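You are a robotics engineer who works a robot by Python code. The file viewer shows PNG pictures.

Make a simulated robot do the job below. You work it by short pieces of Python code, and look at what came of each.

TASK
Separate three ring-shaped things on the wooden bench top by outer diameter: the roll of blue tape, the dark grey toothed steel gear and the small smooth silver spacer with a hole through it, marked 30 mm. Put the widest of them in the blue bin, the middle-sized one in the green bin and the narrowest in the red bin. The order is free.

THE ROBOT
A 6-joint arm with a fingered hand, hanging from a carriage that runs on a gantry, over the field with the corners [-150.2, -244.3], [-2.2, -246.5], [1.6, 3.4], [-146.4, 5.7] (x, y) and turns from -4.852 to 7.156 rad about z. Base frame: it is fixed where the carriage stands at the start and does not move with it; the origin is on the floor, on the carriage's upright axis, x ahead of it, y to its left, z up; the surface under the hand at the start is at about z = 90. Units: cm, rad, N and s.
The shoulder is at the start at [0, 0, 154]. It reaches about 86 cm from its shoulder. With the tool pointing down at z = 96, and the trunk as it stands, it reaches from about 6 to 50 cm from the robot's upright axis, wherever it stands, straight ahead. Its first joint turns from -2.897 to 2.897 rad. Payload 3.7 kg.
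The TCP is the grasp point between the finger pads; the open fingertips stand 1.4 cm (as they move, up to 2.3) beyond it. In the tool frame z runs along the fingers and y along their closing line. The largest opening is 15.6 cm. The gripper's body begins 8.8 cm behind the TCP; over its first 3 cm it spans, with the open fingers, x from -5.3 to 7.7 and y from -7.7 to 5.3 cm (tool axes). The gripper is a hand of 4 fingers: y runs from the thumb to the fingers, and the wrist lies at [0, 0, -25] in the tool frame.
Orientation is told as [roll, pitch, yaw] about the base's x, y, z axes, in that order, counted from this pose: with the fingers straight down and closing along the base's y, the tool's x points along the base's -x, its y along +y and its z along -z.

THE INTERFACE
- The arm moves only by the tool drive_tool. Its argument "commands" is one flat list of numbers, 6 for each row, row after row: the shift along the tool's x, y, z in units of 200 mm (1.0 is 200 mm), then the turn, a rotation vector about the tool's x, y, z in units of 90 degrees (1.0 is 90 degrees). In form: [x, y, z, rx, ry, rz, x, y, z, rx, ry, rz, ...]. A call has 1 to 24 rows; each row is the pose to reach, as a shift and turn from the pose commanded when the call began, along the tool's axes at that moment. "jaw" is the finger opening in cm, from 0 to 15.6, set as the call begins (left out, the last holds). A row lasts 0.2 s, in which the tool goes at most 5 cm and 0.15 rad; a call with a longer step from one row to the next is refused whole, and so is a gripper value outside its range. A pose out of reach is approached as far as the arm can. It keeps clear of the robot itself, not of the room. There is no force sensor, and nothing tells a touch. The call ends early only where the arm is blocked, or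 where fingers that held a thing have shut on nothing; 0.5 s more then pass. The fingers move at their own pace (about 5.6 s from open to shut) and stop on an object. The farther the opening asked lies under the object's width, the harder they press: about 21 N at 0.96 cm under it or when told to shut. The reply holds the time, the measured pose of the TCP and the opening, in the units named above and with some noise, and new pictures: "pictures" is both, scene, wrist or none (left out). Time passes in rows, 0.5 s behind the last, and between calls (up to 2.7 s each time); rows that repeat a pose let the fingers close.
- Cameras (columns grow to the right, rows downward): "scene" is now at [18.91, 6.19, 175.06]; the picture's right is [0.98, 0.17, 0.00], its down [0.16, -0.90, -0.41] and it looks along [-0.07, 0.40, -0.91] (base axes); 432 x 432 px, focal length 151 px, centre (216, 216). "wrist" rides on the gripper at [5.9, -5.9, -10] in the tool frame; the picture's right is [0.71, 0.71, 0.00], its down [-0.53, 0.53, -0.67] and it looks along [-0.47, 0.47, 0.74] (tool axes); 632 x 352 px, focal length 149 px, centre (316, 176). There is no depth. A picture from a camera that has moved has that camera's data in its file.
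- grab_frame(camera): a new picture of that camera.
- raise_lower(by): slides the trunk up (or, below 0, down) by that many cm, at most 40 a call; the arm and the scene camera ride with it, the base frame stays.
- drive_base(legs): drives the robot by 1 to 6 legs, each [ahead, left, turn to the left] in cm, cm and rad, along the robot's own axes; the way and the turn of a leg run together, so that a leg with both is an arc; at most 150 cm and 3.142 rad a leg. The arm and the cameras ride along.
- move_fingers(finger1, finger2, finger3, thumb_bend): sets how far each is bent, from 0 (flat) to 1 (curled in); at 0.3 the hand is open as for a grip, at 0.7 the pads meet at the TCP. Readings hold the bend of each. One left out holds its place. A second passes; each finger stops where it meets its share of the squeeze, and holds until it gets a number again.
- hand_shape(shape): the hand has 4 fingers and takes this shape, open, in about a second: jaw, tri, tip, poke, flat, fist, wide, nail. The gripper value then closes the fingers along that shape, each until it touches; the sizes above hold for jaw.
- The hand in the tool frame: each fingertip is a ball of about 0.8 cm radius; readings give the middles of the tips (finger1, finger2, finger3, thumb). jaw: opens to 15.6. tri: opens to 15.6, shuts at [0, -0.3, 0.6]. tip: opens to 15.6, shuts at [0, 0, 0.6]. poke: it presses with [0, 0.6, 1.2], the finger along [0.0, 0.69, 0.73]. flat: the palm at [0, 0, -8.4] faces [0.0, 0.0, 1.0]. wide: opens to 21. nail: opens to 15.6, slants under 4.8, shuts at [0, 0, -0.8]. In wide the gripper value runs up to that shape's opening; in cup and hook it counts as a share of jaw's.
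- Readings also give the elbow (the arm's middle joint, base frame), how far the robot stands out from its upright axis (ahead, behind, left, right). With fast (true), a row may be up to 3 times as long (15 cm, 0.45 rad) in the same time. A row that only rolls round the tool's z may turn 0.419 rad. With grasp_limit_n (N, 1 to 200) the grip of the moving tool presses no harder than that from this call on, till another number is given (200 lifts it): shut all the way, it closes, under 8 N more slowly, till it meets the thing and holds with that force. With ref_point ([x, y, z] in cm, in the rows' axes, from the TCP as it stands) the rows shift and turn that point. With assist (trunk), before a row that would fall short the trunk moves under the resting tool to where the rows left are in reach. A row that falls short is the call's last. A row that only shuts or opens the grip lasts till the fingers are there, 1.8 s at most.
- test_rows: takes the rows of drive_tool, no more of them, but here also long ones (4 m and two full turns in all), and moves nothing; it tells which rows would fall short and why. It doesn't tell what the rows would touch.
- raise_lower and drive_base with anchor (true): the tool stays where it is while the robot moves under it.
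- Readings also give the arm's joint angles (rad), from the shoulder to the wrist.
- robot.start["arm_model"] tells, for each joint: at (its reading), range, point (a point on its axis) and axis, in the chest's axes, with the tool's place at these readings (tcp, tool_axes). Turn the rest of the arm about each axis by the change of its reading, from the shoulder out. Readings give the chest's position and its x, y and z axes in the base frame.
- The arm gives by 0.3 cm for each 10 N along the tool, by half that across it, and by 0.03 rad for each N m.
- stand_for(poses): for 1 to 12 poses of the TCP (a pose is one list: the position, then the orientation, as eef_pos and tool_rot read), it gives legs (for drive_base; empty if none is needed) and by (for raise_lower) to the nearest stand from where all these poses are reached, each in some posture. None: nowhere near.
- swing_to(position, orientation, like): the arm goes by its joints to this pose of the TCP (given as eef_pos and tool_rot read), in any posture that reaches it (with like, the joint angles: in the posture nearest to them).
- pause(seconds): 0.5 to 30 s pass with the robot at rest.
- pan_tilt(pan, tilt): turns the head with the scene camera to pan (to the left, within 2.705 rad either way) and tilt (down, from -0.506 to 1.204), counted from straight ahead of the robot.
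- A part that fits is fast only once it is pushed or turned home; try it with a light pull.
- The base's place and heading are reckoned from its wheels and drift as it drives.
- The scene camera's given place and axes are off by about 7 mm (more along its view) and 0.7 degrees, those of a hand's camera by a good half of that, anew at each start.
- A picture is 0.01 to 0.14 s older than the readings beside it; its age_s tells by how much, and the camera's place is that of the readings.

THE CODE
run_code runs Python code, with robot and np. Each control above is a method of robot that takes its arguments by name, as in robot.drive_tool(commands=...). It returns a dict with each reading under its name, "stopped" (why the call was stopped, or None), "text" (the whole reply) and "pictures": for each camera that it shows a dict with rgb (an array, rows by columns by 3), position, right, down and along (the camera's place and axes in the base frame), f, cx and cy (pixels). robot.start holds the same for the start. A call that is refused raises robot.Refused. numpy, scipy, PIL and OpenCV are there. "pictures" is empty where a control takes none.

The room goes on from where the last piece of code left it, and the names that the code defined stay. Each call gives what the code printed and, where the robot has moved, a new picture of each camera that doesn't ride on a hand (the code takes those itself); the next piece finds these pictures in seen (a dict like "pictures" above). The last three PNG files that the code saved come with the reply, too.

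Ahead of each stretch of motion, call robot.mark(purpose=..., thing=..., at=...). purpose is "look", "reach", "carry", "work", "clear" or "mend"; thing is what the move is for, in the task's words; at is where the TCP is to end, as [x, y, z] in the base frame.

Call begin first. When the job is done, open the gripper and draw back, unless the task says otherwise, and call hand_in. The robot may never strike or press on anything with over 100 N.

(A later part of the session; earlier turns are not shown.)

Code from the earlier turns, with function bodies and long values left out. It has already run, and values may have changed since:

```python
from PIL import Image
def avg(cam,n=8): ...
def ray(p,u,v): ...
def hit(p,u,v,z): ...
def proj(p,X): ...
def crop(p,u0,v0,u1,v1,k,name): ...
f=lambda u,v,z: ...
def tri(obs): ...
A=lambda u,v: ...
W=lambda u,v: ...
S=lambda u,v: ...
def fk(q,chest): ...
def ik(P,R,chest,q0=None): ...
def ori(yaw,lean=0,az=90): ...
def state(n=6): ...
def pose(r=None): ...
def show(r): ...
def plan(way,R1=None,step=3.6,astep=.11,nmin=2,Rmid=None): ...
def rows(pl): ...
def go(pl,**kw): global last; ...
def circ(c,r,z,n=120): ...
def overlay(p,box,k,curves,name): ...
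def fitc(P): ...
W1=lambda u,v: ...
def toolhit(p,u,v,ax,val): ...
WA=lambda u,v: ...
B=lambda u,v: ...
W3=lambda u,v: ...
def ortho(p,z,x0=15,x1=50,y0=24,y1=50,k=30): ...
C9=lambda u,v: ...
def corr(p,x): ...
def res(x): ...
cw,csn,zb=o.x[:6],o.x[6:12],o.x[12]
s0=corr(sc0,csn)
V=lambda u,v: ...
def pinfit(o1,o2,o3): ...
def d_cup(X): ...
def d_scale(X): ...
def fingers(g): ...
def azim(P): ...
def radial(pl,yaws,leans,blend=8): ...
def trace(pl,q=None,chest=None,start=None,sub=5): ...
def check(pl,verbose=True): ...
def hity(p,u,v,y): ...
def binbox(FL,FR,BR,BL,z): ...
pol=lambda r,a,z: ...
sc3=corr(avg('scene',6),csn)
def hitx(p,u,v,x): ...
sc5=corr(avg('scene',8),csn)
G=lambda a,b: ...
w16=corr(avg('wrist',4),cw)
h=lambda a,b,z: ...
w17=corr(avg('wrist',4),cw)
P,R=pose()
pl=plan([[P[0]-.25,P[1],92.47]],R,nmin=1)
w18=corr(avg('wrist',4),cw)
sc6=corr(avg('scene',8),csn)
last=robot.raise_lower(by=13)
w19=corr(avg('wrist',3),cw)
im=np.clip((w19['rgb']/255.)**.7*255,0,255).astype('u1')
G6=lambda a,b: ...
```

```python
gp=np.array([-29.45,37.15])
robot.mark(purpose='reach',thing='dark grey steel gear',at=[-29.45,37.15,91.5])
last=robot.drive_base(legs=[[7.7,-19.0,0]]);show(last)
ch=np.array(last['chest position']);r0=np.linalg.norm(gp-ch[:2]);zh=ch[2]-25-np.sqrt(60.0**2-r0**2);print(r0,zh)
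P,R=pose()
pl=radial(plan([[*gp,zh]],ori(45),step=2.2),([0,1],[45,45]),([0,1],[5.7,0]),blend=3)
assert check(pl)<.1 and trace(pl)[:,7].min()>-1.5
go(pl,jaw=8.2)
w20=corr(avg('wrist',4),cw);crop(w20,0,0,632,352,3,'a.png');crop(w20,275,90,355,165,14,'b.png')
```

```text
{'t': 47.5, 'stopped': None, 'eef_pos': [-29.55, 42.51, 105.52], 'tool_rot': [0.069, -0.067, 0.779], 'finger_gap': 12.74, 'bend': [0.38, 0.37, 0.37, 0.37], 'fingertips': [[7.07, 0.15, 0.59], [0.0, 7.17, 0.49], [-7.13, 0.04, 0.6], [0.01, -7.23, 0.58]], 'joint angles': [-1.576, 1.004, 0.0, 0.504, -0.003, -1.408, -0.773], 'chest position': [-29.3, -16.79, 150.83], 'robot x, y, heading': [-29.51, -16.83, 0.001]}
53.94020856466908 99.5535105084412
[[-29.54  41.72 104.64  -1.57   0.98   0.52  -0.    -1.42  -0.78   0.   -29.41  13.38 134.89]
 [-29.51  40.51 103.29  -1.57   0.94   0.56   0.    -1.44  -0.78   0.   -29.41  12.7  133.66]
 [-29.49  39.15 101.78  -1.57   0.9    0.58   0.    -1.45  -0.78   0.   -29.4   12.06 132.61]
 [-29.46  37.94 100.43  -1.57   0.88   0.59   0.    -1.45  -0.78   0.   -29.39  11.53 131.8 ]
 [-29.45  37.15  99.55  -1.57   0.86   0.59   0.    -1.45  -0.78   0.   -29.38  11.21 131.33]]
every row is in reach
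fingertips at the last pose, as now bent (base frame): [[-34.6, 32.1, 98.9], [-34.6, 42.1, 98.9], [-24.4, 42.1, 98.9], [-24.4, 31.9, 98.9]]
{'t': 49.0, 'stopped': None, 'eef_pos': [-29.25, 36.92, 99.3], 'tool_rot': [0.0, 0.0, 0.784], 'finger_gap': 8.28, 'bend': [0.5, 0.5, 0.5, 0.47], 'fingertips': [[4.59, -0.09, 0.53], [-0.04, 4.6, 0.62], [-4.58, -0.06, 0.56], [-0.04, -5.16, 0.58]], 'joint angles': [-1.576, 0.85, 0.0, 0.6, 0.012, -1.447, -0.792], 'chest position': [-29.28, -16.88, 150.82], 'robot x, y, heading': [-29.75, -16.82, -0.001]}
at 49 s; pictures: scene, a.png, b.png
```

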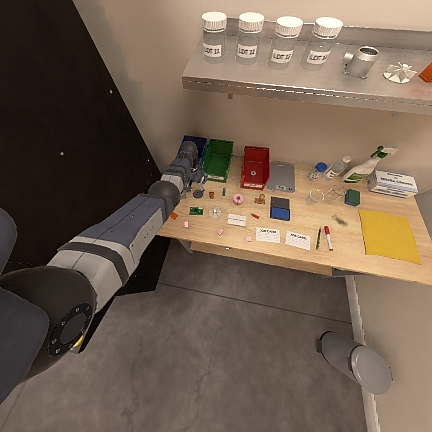

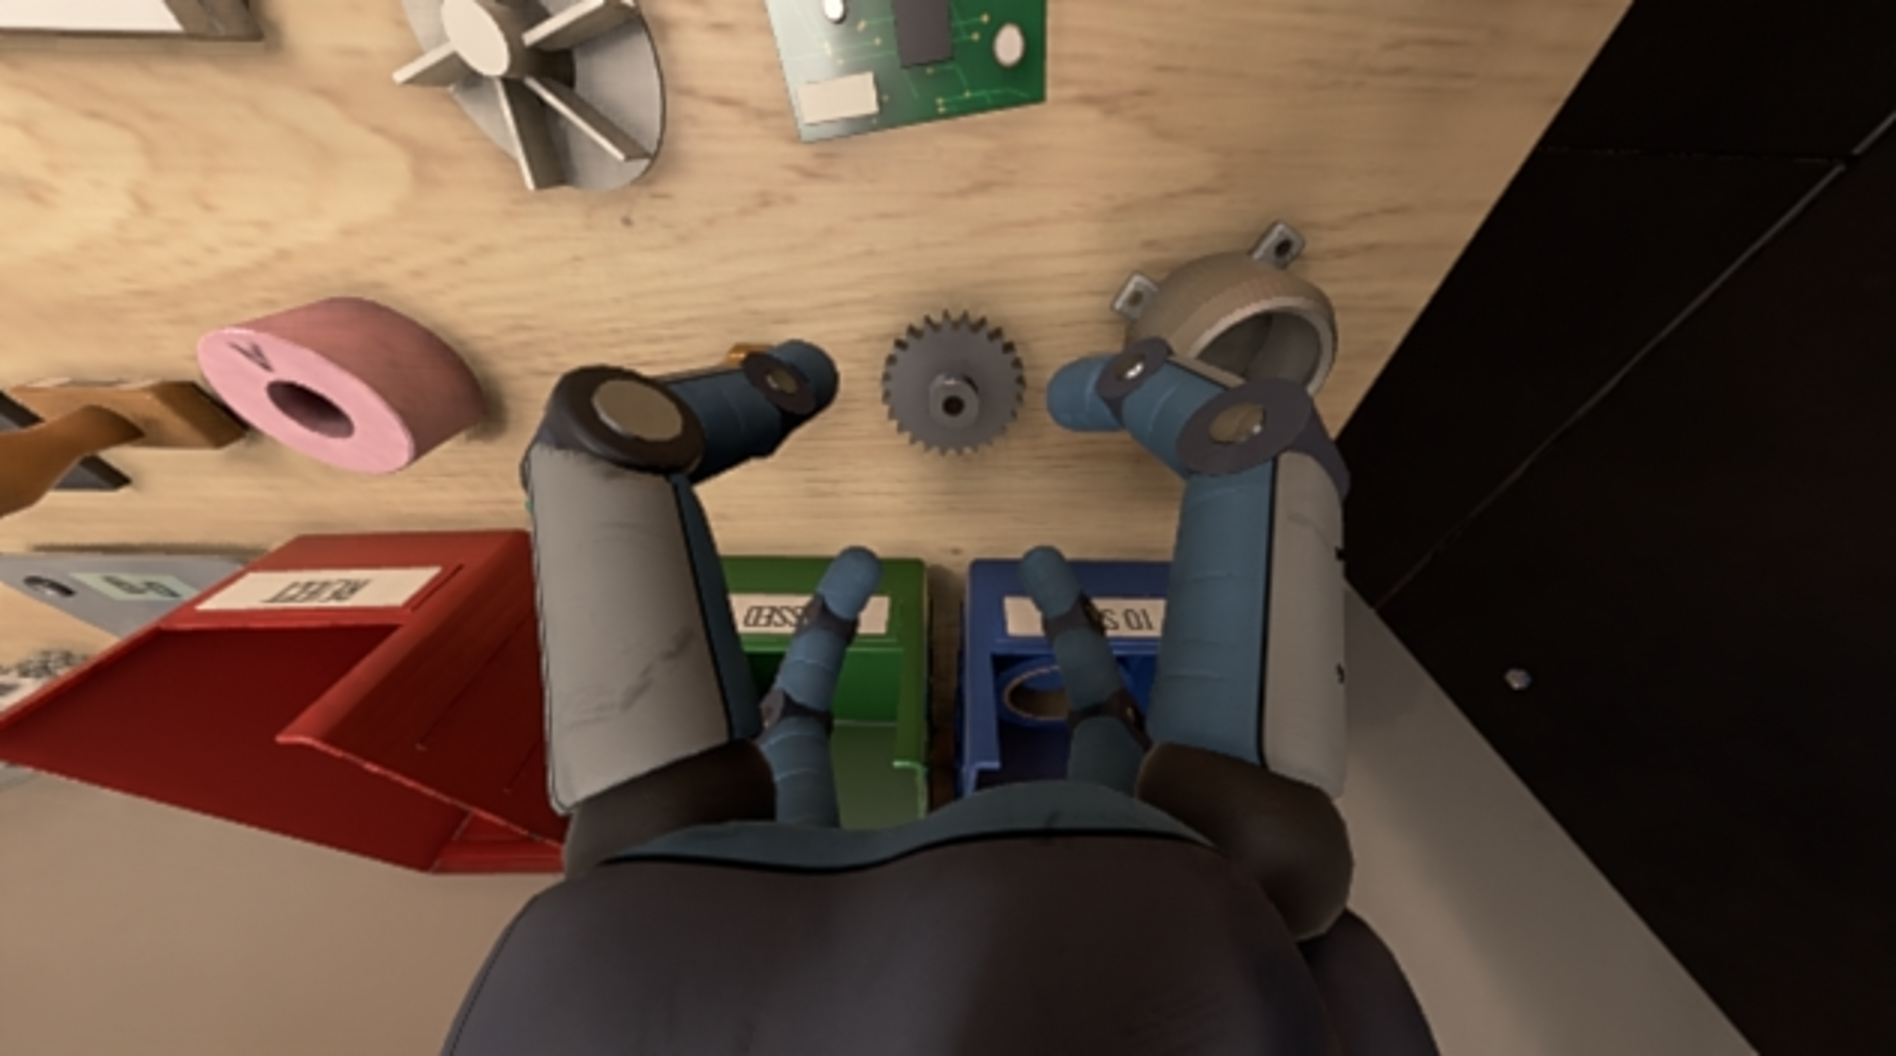

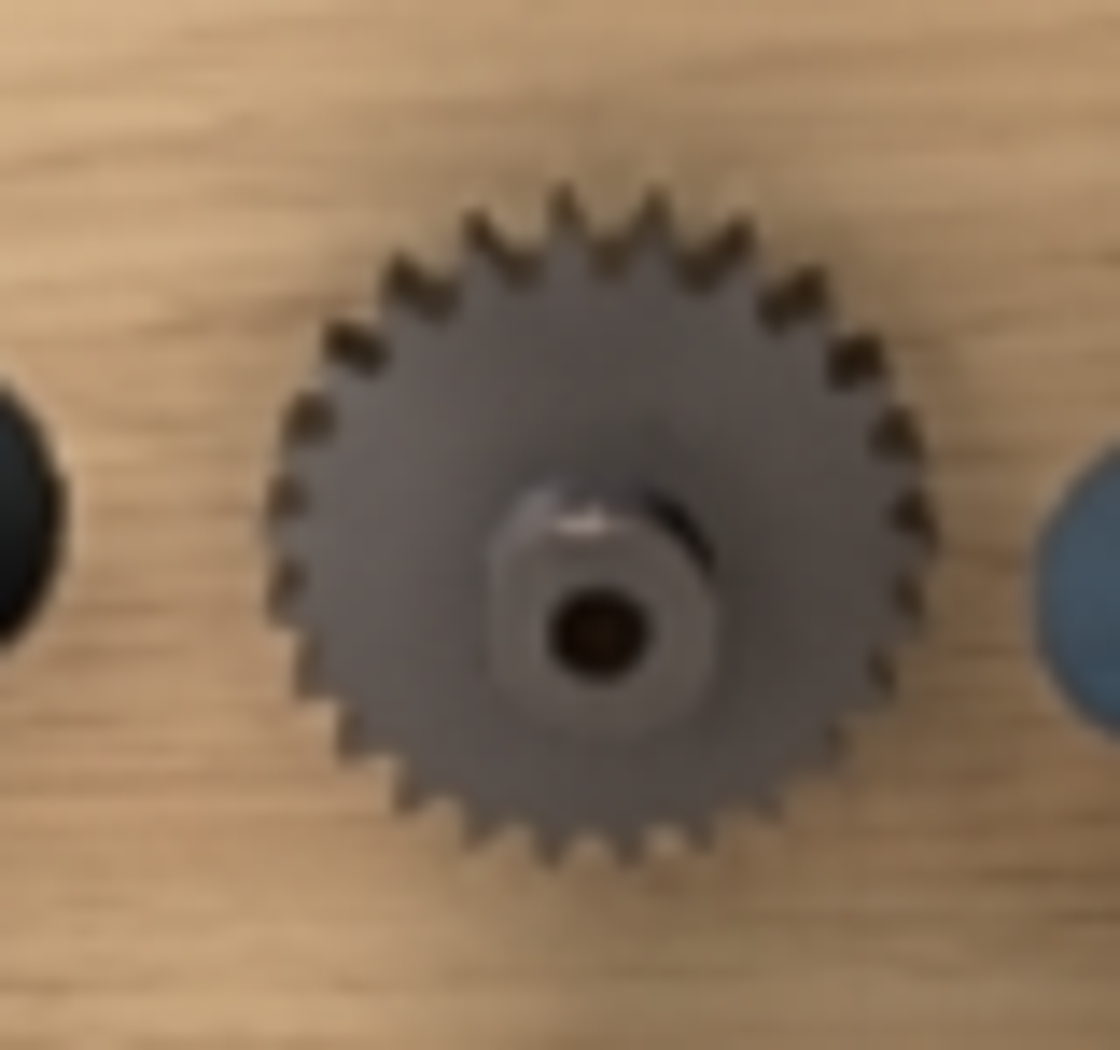

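```python
K=lambda a,b,z:hit(w20,275+a/14,90+b/14,z)
print('bottom tips',[K(*a,90) for a in[(563,180),(660,182)]])
for z in (90.8,91,91.2,91.5): print(z,fitc([K(*a,z) for a in[(262,535),(940,548),(548,870),(628,870),(340,765),(775,820),(565,228),(655,230)]]))
for z in (92,92.3,92.6,93): print(z,K(598,636,z),K(485,625,z),K(720,630,z))
print(pose()[0],w20['position'])
```

```text
bottom tips [array([-29.05,  34.18,  90.  ]), array([-29.9 ,  34.19,  90.  ])]
90.8 (array([-29.39,  37.55,   3.24]), np.float64(0.04007790651375709))
91 (array([-29.39,  37.46,   3.2 ]), np.float64(0.03964820580452777))
91.2 (array([-29.39,  37.36,   3.17]), np.float64(0.03921850509975888))
91.5 (array([-29.38,  37.21,   3.12]), np.float64(0.03857395404057007))
92 [-29.38  37.47  92.  ] [-28.36  37.36  92.  ] [-30.49  37.4   92.  ]
92.3 [-29.38  37.31  92.3 ] [-28.37  37.21  92.3 ] [-30.46  37.25  92.3 ]
92.6 [-29.37  37.16  92.6 ] [-28.38  37.06  92.6 ] [-30.44  37.1   92.6 ]
93 [-29.37  36.95  93.  ] [-28.4   36.86  93.  ] [-30.41  36.89  93.  ]
[-29.25  36.92  99.3 ] [-29.1   28.48 109.45]
at 49 s; pictures: none, as the robot has not moved
```

```python
gp=np.array([-29.42,37.33])
last=robot.raise_lower(by=-7.2);show(last)
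w21=corr(avg('wrist',4),cw)
overlay(w21,(200,80,430,230),7,[circ(gp,3.17,90),circ(gp,3.17,91.2),circ(gp,1.05,92.25)],'a.png')
```

```text
{'t': 50.4, 'stopped': None, 'eef_pos': [-29.4, 36.79, 92.24], 'tool_rot': [0.0, 0.0, 0.784], 'finger_gap': 8.26, 'bend': [0.49, 0.49, 0.49, 0.48], 'fingertips': [[4.82, -0.04, 0.59], [0.0, 4.87, 0.58], [-4.93, 0.07, 0.55], [-0.01, -4.9, 0.58]], 'joint angles': [-1.576, 0.85, 0.0, 0.6, 0.009, -1.449, -0.789], 'chest position': [-29.21, -16.82, 143.65], 'robot x, y, heading': [-29.75, -16.82, -0.001]}
at 50 s; pictures: scene, a.png
```

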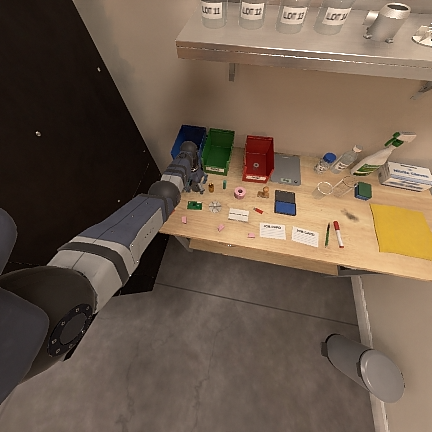

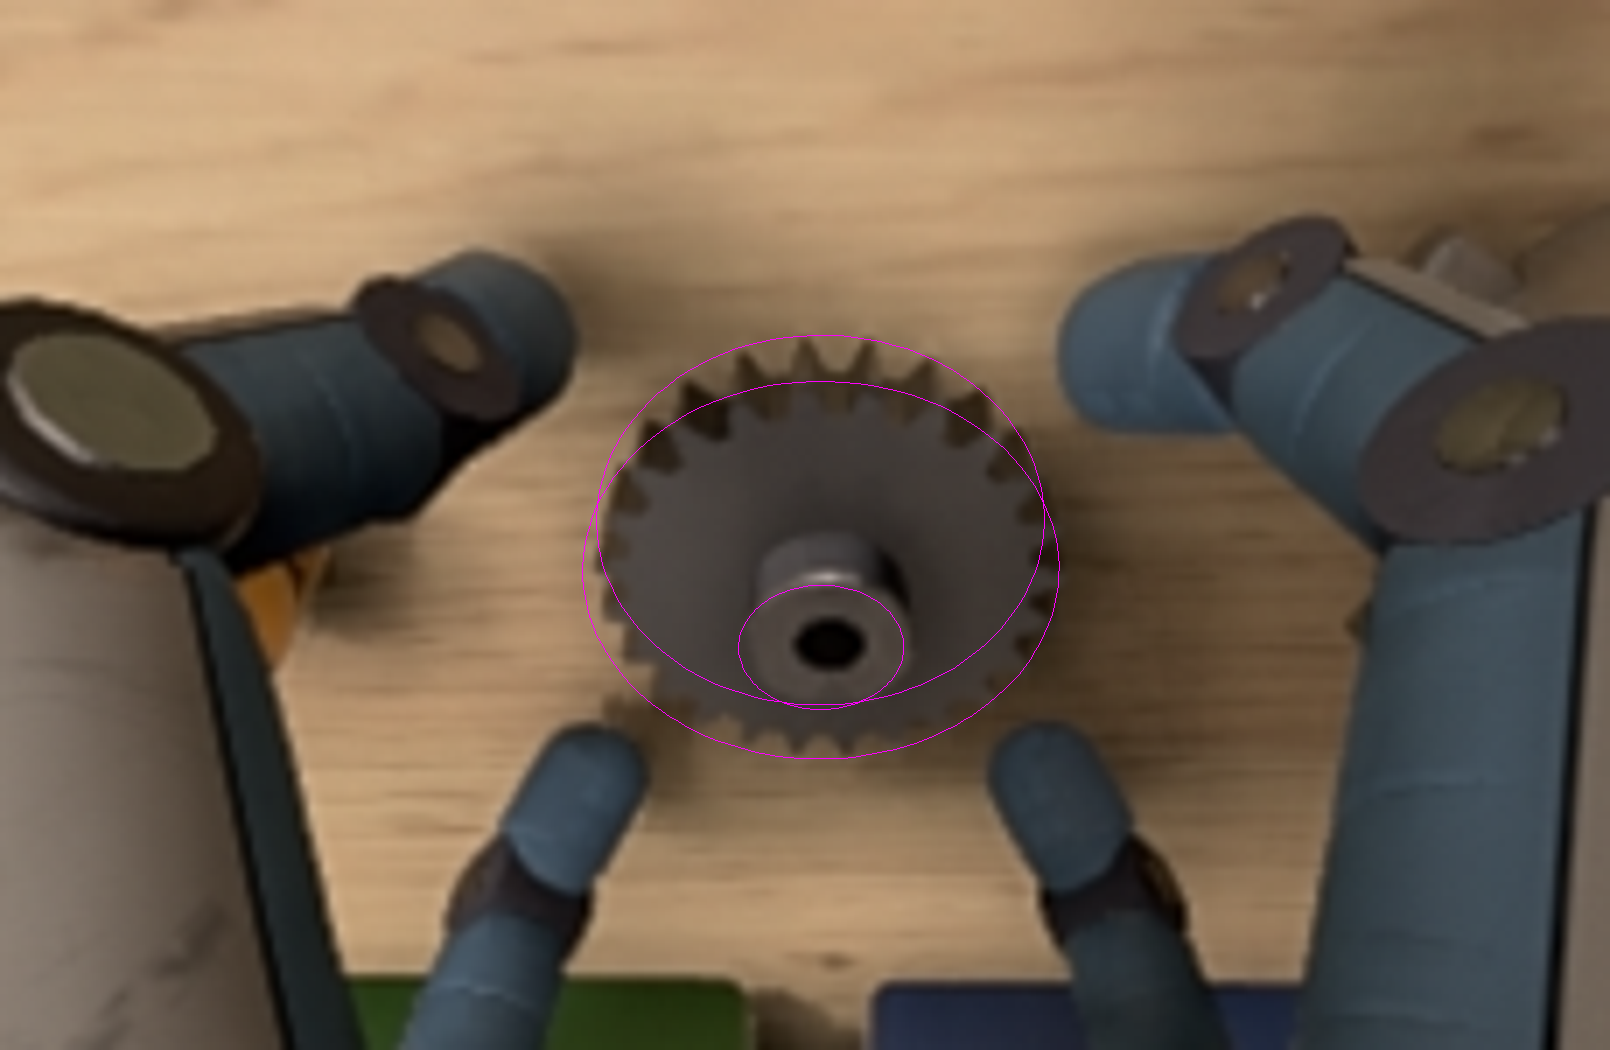

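```python
P,R=pose()
pl=plan([[-29.52,37.3,91.42]],R,nmin=2)
assert check(pl)<.1
go(pl)
last=robot.drive_tool(commands=[0]*6,jaw=0,grasp_limit_n=20);show(last)
w22=corr(avg('wrist',4),cw)
overlay(w22,(200,80,430,230),7,[circ(gp,3.17,90),circ(gp,3.17,91.2),circ(gp,1.05,92.25)],'a.png')
```

```text
[[-29.46  37.04  91.83  -1.58   0.87   0.55   0.    -1.42  -0.78   0.   -29.34  11.31 124.33]
 [-29.52  37.3   91.42  -1.58   0.91   0.45   0.    -1.36  -0.78   0.   -29.38  12.08 125.5 ]]
every row is in reach
fingertips at the last pose, as now bent (base frame): [[-32.9, 34.1, 90.8], [-33.0, 41.0, 90.8], [-26.0, 40.9, 90.8], [-26.0, 34.0, 90.8]]
{'t': 51.2, 'stopped': None, 'eef_pos': [-29.56, 37.5, 91.53], 'tool_rot': [0.0, 0.0, 0.784], 'finger_gap': 8.25, 'bend': [0.49, 0.49, 0.49, 0.48], 'fingertips': [[4.82, -0.04, 0.59], [-0.01, 4.73, 0.61], [-4.93, 0.07, 0.55], [-0.01, -4.9, 0.58]], 'joint angles': [-1.576, 0.923, 0.0, 0.415, 0.003, -1.339, -0.784], 'chest position': [-29.21, -16.8, 143.66], 'robot x, y, heading': [-29.75, -16.82, -0.001]}
{'t': 52.9, 'stopped': None, 'eef_pos': [-29.52, 37.36, 91.47], 'tool_rot': [0.0, 0.001, 0.784], 'finger_gap': 6.16, 'bend': [0.55, 0.56, 0.56, 0.54], 'fingertips': [[3.92, 0.01, 0.45], [-0.07, 3.63, 0.56], [-3.54, -0.01, 0.54], [-0.01, -3.74, 0.54]], 'joint angles': [-1.576, 0.92, 0.0, 0.422, -0.002, -1.342, -0.778], 'chest position': [-29.22, -16.81, 143.65], 'robot x, y, heading': [-29.75, -16.82, -0.001]}
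at 53 s; pictures: scene, a.png
```

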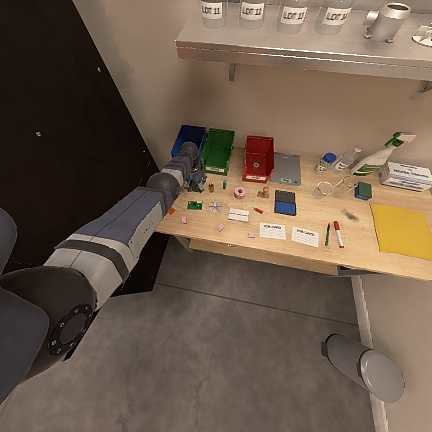

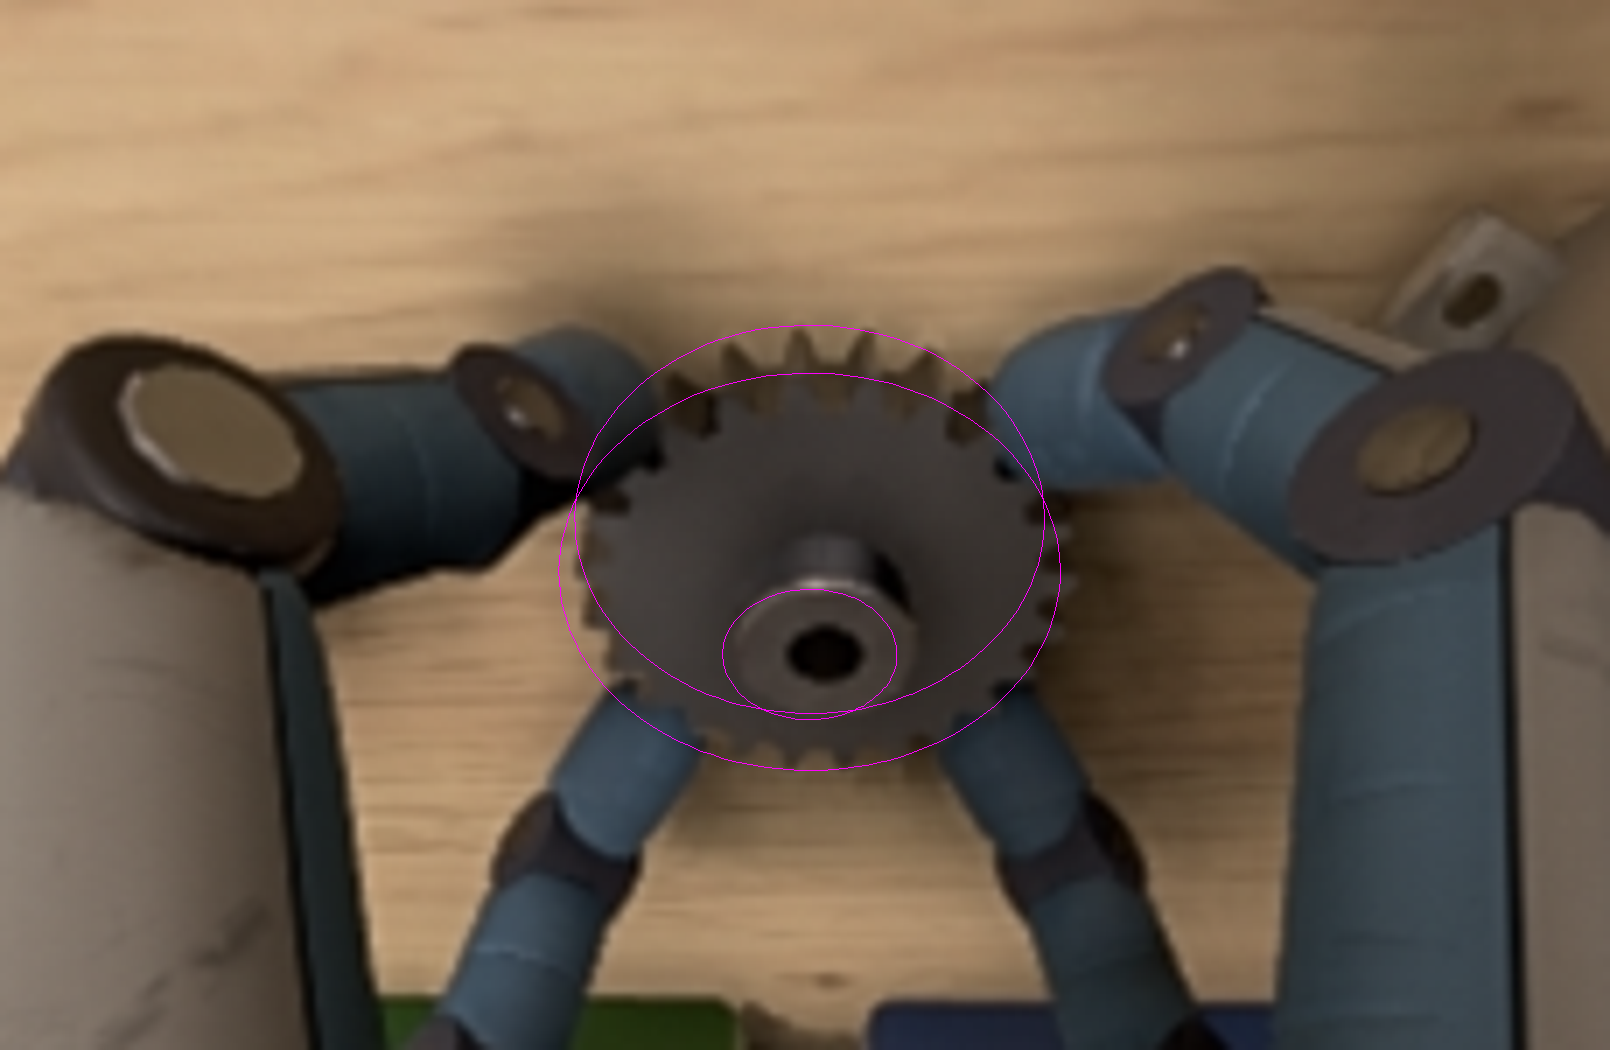

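```python
Pgrip,Rgrip=pose()
robot.mark(purpose='carry',thing='dark grey steel gear',at=[-20.8,57.2,91.8])
pl=plan([Pgrip+[0,0,1.6]],Rgrip,nmin=3)
assert check(pl,False)<.1
go(pl)
w23=corr(avg('wrist',4),cw);dz=pose()[0][2]-Pgrip[2]
overlay(w23,(200,80,430,230),7,[circ(gp,3.17,90+dz),circ(gp,3.17,91.2+dz),circ(gp,1.05,92.25+dz)],'a.png')
```

```text
{'t': 54.1, 'stopped': None, 'eef_pos': [-29.42, 37.31, 92.9], 'tool_rot': [0.0, 0.0, 0.784], 'finger_gap': 6.15, 'bend': [0.55, 0.56, 0.57, 0.54], 'fingertips': [[3.85, 0.03, 0.72], [-0.07, 3.63, 0.56], [-3.54, -0.01, 0.54], [-0.01, -3.74, 0.54]], 'joint angles': [-1.578, 0.867, 0.0, 0.595, 0.016, -1.461, -0.794], 'chest position': [-29.21, -16.83, 143.65], 'robot x, y, heading': [-29.75, -16.82, -0.001]}
at 54 s; pictures: scene, a.png
```

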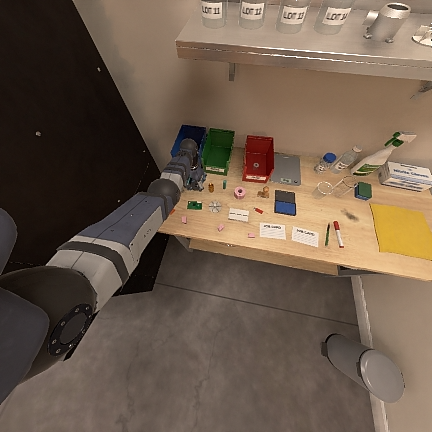

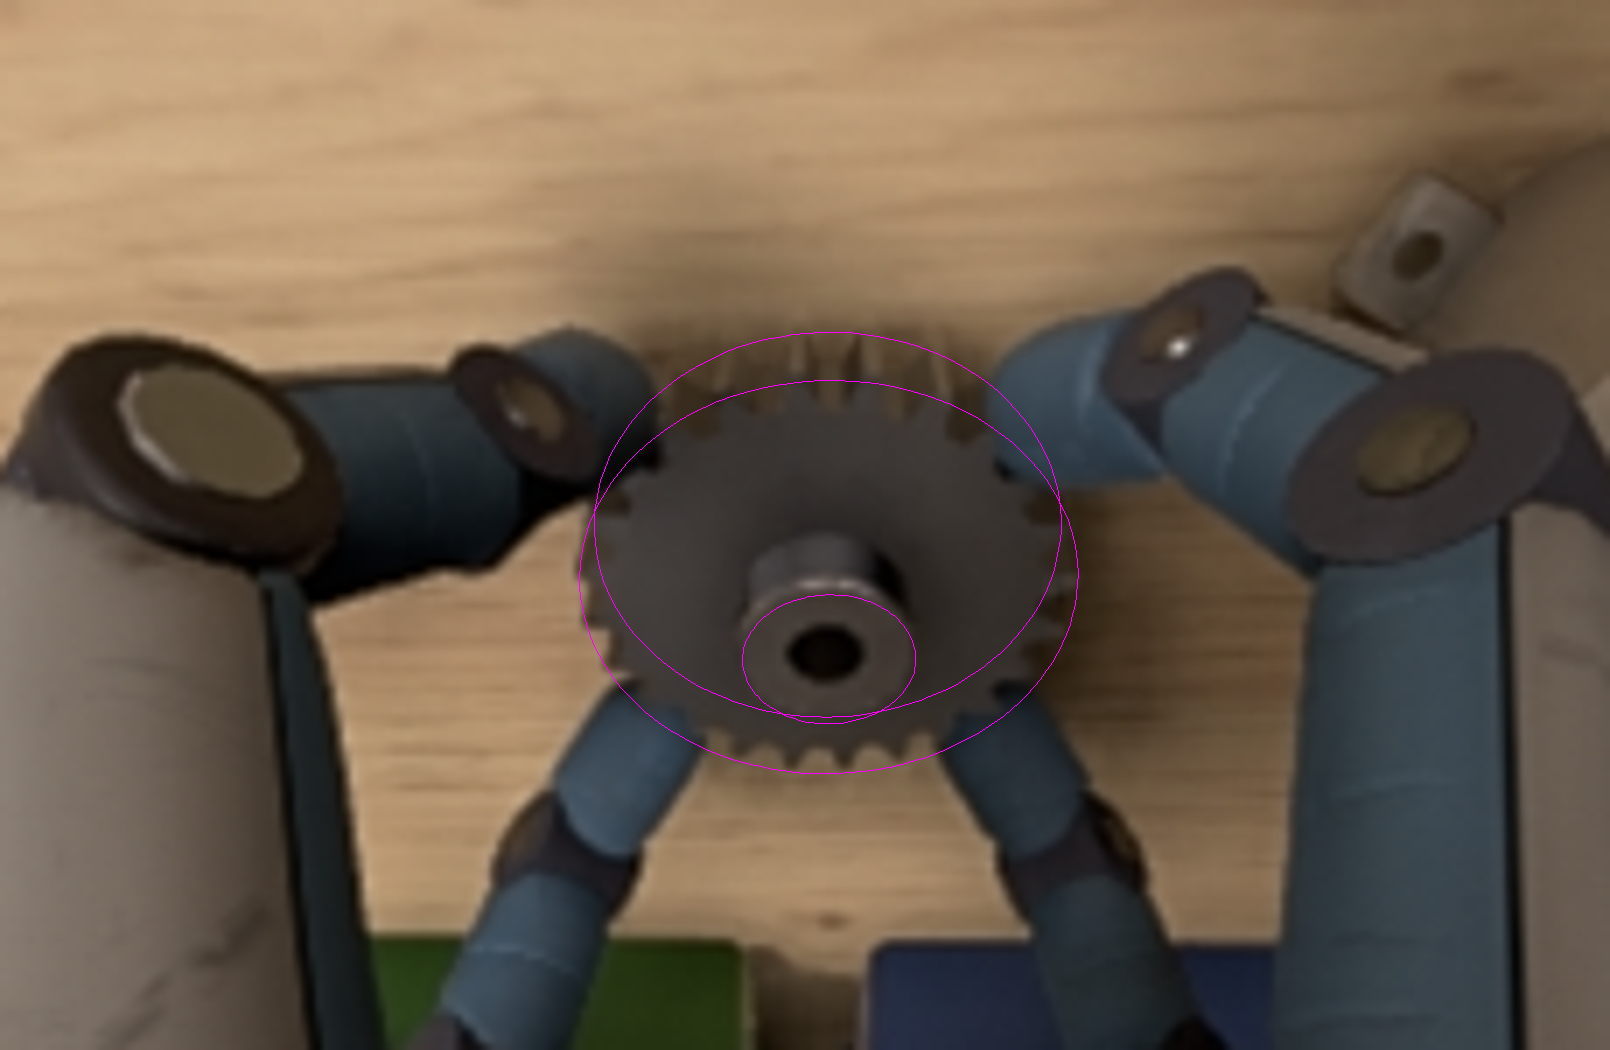

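```python
print('green left rim',hit(w20,922/3,765/3,102.3),hit(w16,476/3,0,102.3),'right',hit(w16,0,226/3,102.3))
last=robot.raise_lower(by=12.2);show(last)
assert last['finger_gap']>5.7 and last['eef_pos'][2]>104.6
last=robot.drive_base(legs=[[8.7,19.9,0]]);show(last)
w24=corr(avg('wrist',4),cw)
im=np.clip((w24['rgb']/255.)**.75*255,0,255).astype('u1');Image.fromarray(im).resize((1896,1056),Image.BICUBIC).save('a.png')
```

```text
green left rim [-28.12  48.67 102.3 ] [-27.94  51.58 102.3 ] right [-13.04  55.41 102.3 ]
{'t': 56.2, 'stopped': None, 'eef_pos': [-29.56, 37.48, 105.19], 'tool_rot': [0.0, 0.0, 0.784], 'finger_gap': 6.08, 'bend': [0.55, 0.56, 0.57, 0.54], 'fingertips': [[3.85, 0.03, 0.72], [-0.07, 3.63, 0.56], [-3.54, -0.01, 0.54], [-0.01, -3.74, 0.54]], 'joint angles': [-1.578, 0.874, 0.0, 0.579, 0.014, -1.45, -0.791], 'chest position': [-29.33, -16.87, 155.91], 'robot x, y, heading': [-29.75, -16.82, -0.001]}
{'t': 58.0, 'stopped': None, 'eef_pos': [-21.27, 57.45, 105.2], 'tool_rot': [0.002, -0.002, 0.787], 'finger_gap': 6.08, 'bend': [0.55, 0.56, 0.57, 0.54], 'fingertips': [[3.85, 0.03, 0.72], [-0.01, 3.57, 0.63], [-3.54, -0.01, 0.54], [-0.03, -3.69, 0.53]], 'joint angles': [-1.578, 0.873, 0.0, 0.579, 0.014, -1.452, -0.791], 'chest position': [-20.91, 3.17, 155.93], 'robot x, y, heading': [-20.78, 2.96, -0.0]}
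at 58 s; pictures: scene, a.png
```

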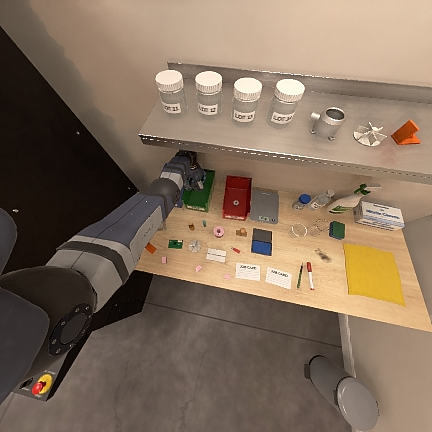

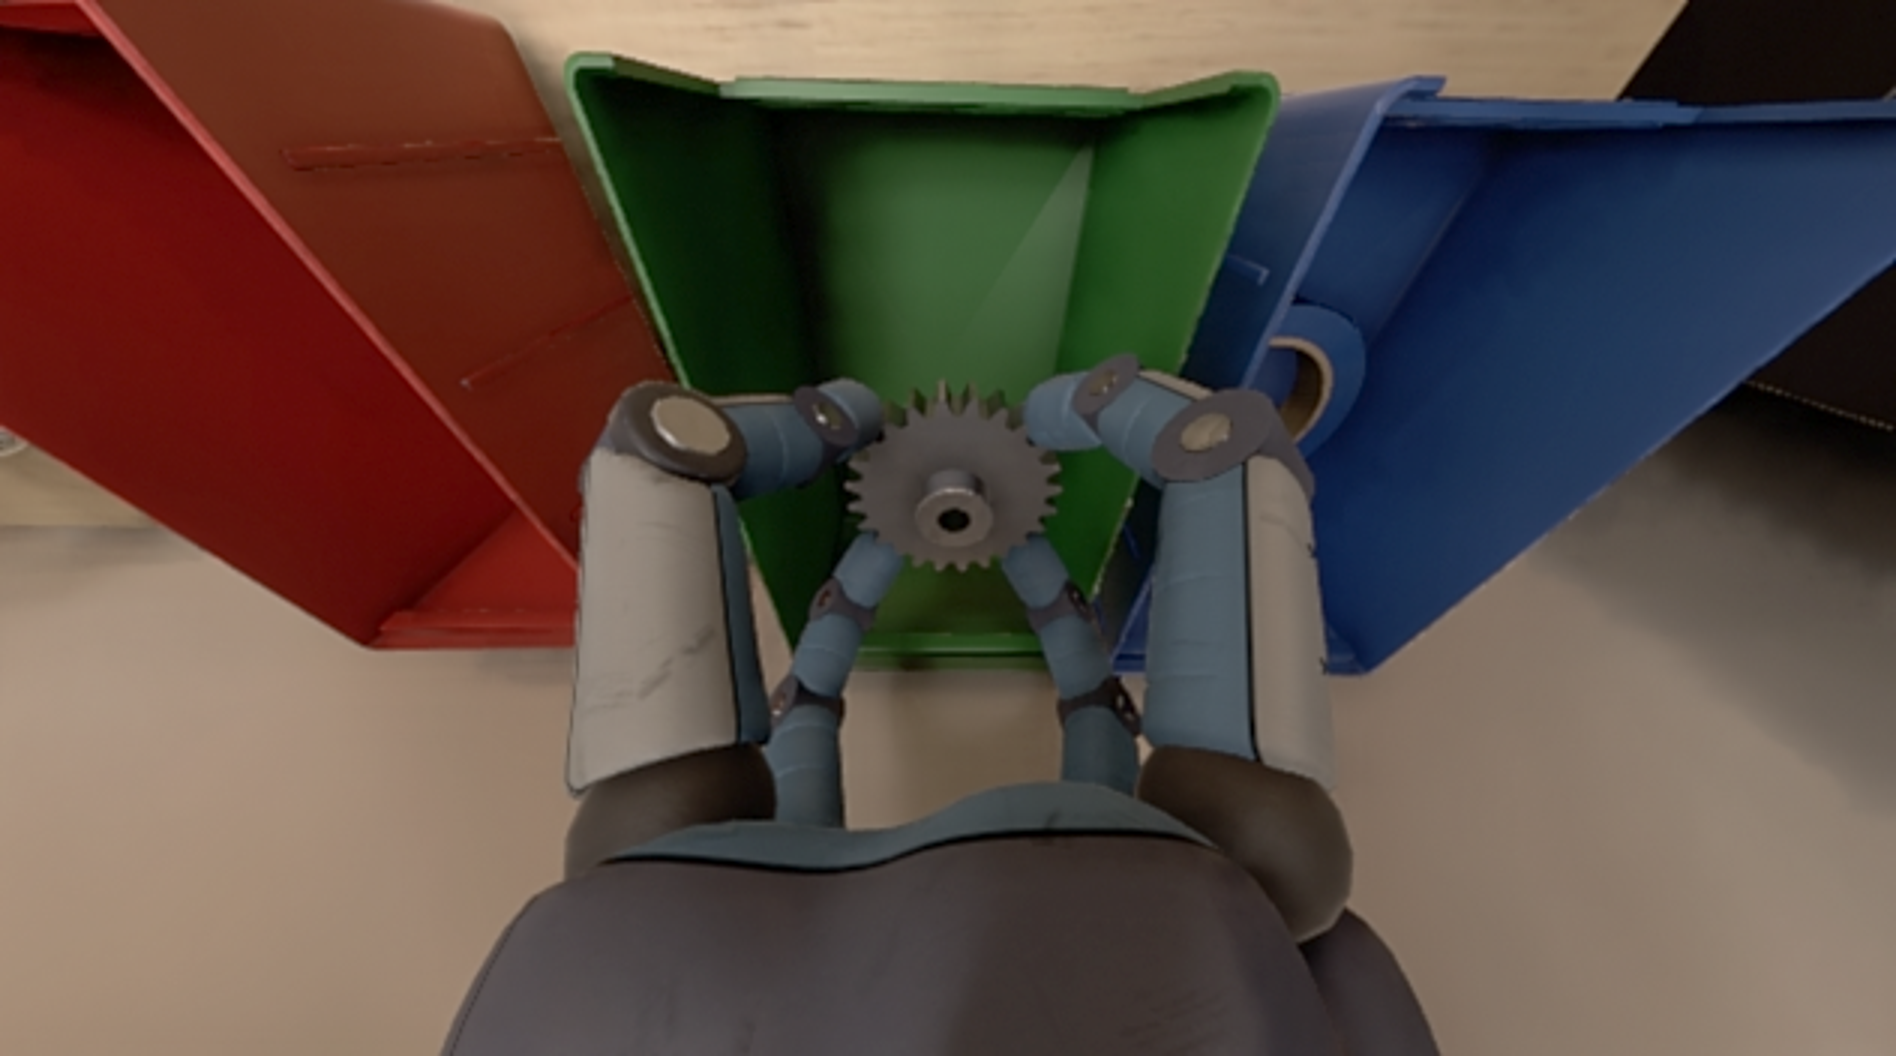

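```python
L_,R_=hit(w24,1274/3,95/3,102.3),hit(w24,570/3,75/3,102.3);print(L_,R_)
gx=(L_[0]+R_[0])/2;P,R=pose()
assert abs(gx-P[0])<1.1 and P[1]-max(L_[1],R_[1])>7
last=robot.raise_lower(by=-12.7);show(last)
P,R=pose()
pl=plan([[P[0]+np.clip(gx-P[0],-.5,.5),P[1],91.8]],R,nmin=2)
assert check(pl,False)<.1
go(pl)
w25=corr(avg('wrist',4),cw)
im=np.clip((w25['rgb']/255.)**.75*255,0,255).astype('u1');Image.fromarray(im).resize((1896,1056),Image.BICUBIC).save('a.png')
```

```text
[-27.79  48.77 102.3 ] [-13.4   48.63 102.3 ]
{'t': 60.1, 'stopped': None, 'eef_pos': [-21.29, 57.55, 92.39], 'tool_rot': [0.002, -0.002, 0.787], 'finger_gap': 6.08, 'bend': [0.55, 0.56, 0.57, 0.54], 'fingertips': [[3.8, -0.01, 0.65], [-0.01, 3.57, 0.63], [-3.54, -0.01, 0.54], [-0.03, -3.69, 0.53]], 'joint angles': [-1.578, 0.873, 0.0, 0.585, 0.014, -1.456, -0.791], 'chest position': [-20.86, 3.27, 143.13], 'robot x, y, heading': [-20.86, 3.2, 0.003]}
{'t': 60.9, 'stopped': None, 'eef_pos': [-20.78, 57.61, 91.9], 'tool_rot': [0.002, -0.002, 0.787], 'finger_gap': 6.08, 'bend': [0.55, 0.56, 0.57, 0.54], 'fingertips': [[3.8, -0.01, 0.65], [-0.01, 3.57, 0.63], [-3.54, -0.01, 0.54], [-0.03, -3.69, 0.53]], 'joint angles': [-1.569, 0.881, 0.0, 0.541, 0.01, -1.422, -0.796], 'chest position': [-20.86, 3.27, 143.13], 'robot x, y, heading': [-20.86, 3.2, 0.003]}
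at 61 s; pictures: scene, a.png
```

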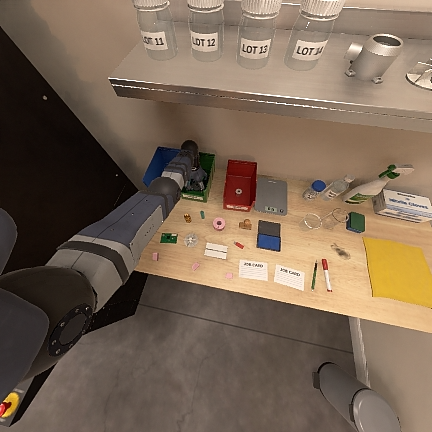

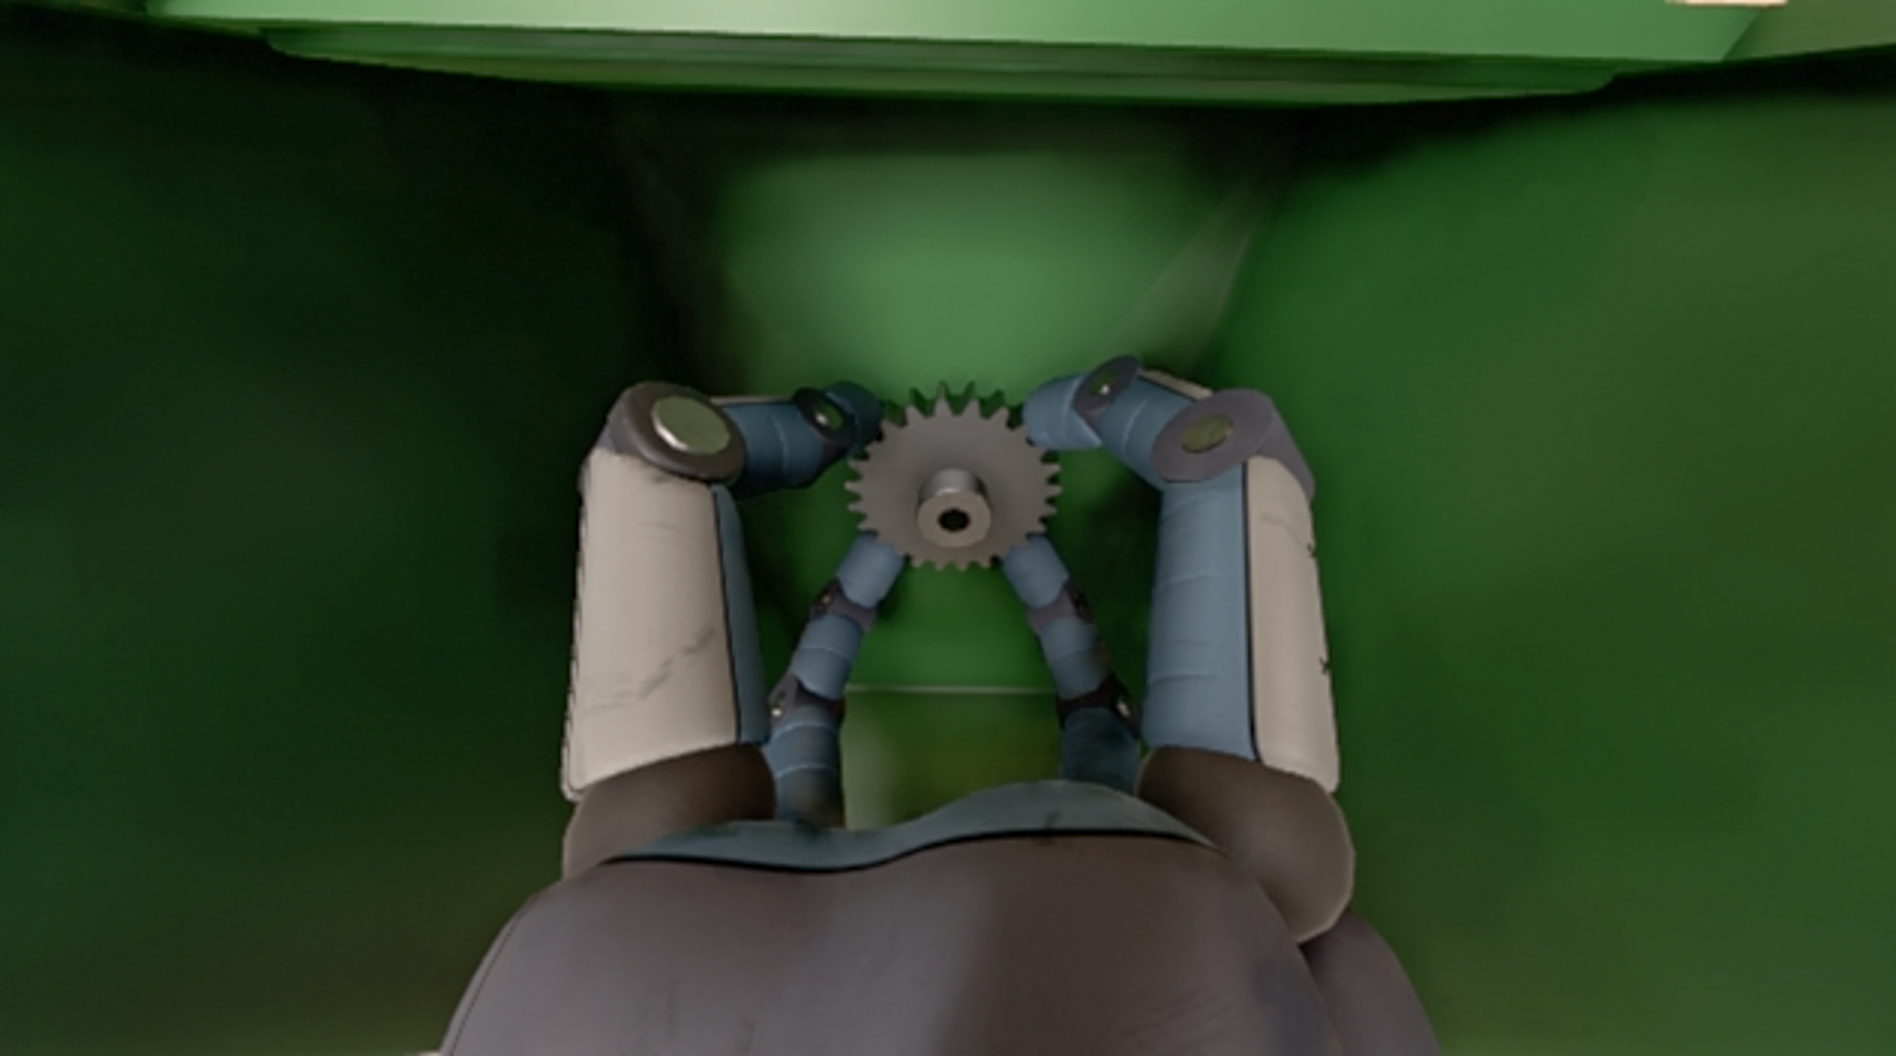

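```python
robot.mark(purpose='clear',thing='dark grey steel gear',at=[-20.8,41.6,106])
last=robot.drive_tool(commands=[0]*6,jaw=8.6);show(last)
assert last['finger_gap']>7.8
last=robot.raise_lower(by=14);show(last)
last=robot.drive_base(legs=[[0,-16,0]]);show(last)
w26=corr(avg('wrist',4),cw);crop(w26,0,0,632,352,3,'a.png')
sc7=corr(avg('scene',8),csn);crop(sc7,130,130,370,270,7,'b.png')
kw=dict(x0=-52,x1=104,y0=4,y1=90,k=10)
Image.fromarray(np.vstack([ortho(s0,90,**kw),ortho(sc7,90,**kw)])).save('c.png')
```

```text
{'t': 62.6, 'stopped': None, 'eef_pos': [-20.81, 57.62, 91.94], 'tool_rot': [0.002, -0.002, 0.787], 'finger_gap': 8.68, 'bend': [0.47, 0.48, 0.48, 0.48], 'fingertips': [[5.26, -0.02, 0.63], [0.0, 5.08, 0.58], [-5.08, -0.04, 0.6], [0.01, -5.06, 0.65]], 'joint angles': [-1.569, 0.88, 0.0, 0.546, 0.007, -1.426, -0.792], 'chest position': [-20.86, 3.29, 143.13], 'robot x, y, heading': [-20.86, 3.2, 0.003]}
{'t': 64.8, 'stopped': None, 'eef_pos': [-20.87, 57.58, 105.81], 'tool_rot': [0.002, -0.002, 0.787], 'finger_gap': 8.62, 'bend': [0.48, 0.48, 0.48, 0.48], 'fingertips': [[5.21, -0.01, 0.73], [0.0, 5.08, 0.58], [-5.08, -0.04, 0.6], [0.01, -5.06, 0.65]], 'joint angles': [-1.567, 0.885, 0.0, 0.531, 0.009, -1.414, -0.798], 'chest position': [-20.95, 3.3, 157.15], 'robot x, y, heading': [-20.86, 3.2, 0.003]}
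{'t': 66.5, 'stopped': None, 'eef_pos': [-20.79, 41.44, 105.86], 'tool_rot': [0.001, -0.002, 0.791], 'finger_gap': 8.62, 'bend': [0.48, 0.48, 0.48, 0.48], 'fingertips': [[5.21, -0.01, 0.73], [0.0, 5.08, 0.58], [-5.08, -0.04, 0.6], [0.01, -5.06, 0.65]], 'joint angles': [-1.567, 0.885, 0.0, 0.532, 0.009, -1.415, -0.796], 'chest position': [-20.77, -12.96, 157.18], 'robot x, y, heading': [-20.92, -12.94, 0.008]}
at 66 s; pictures: scene, a.png, b.png, c.png
```

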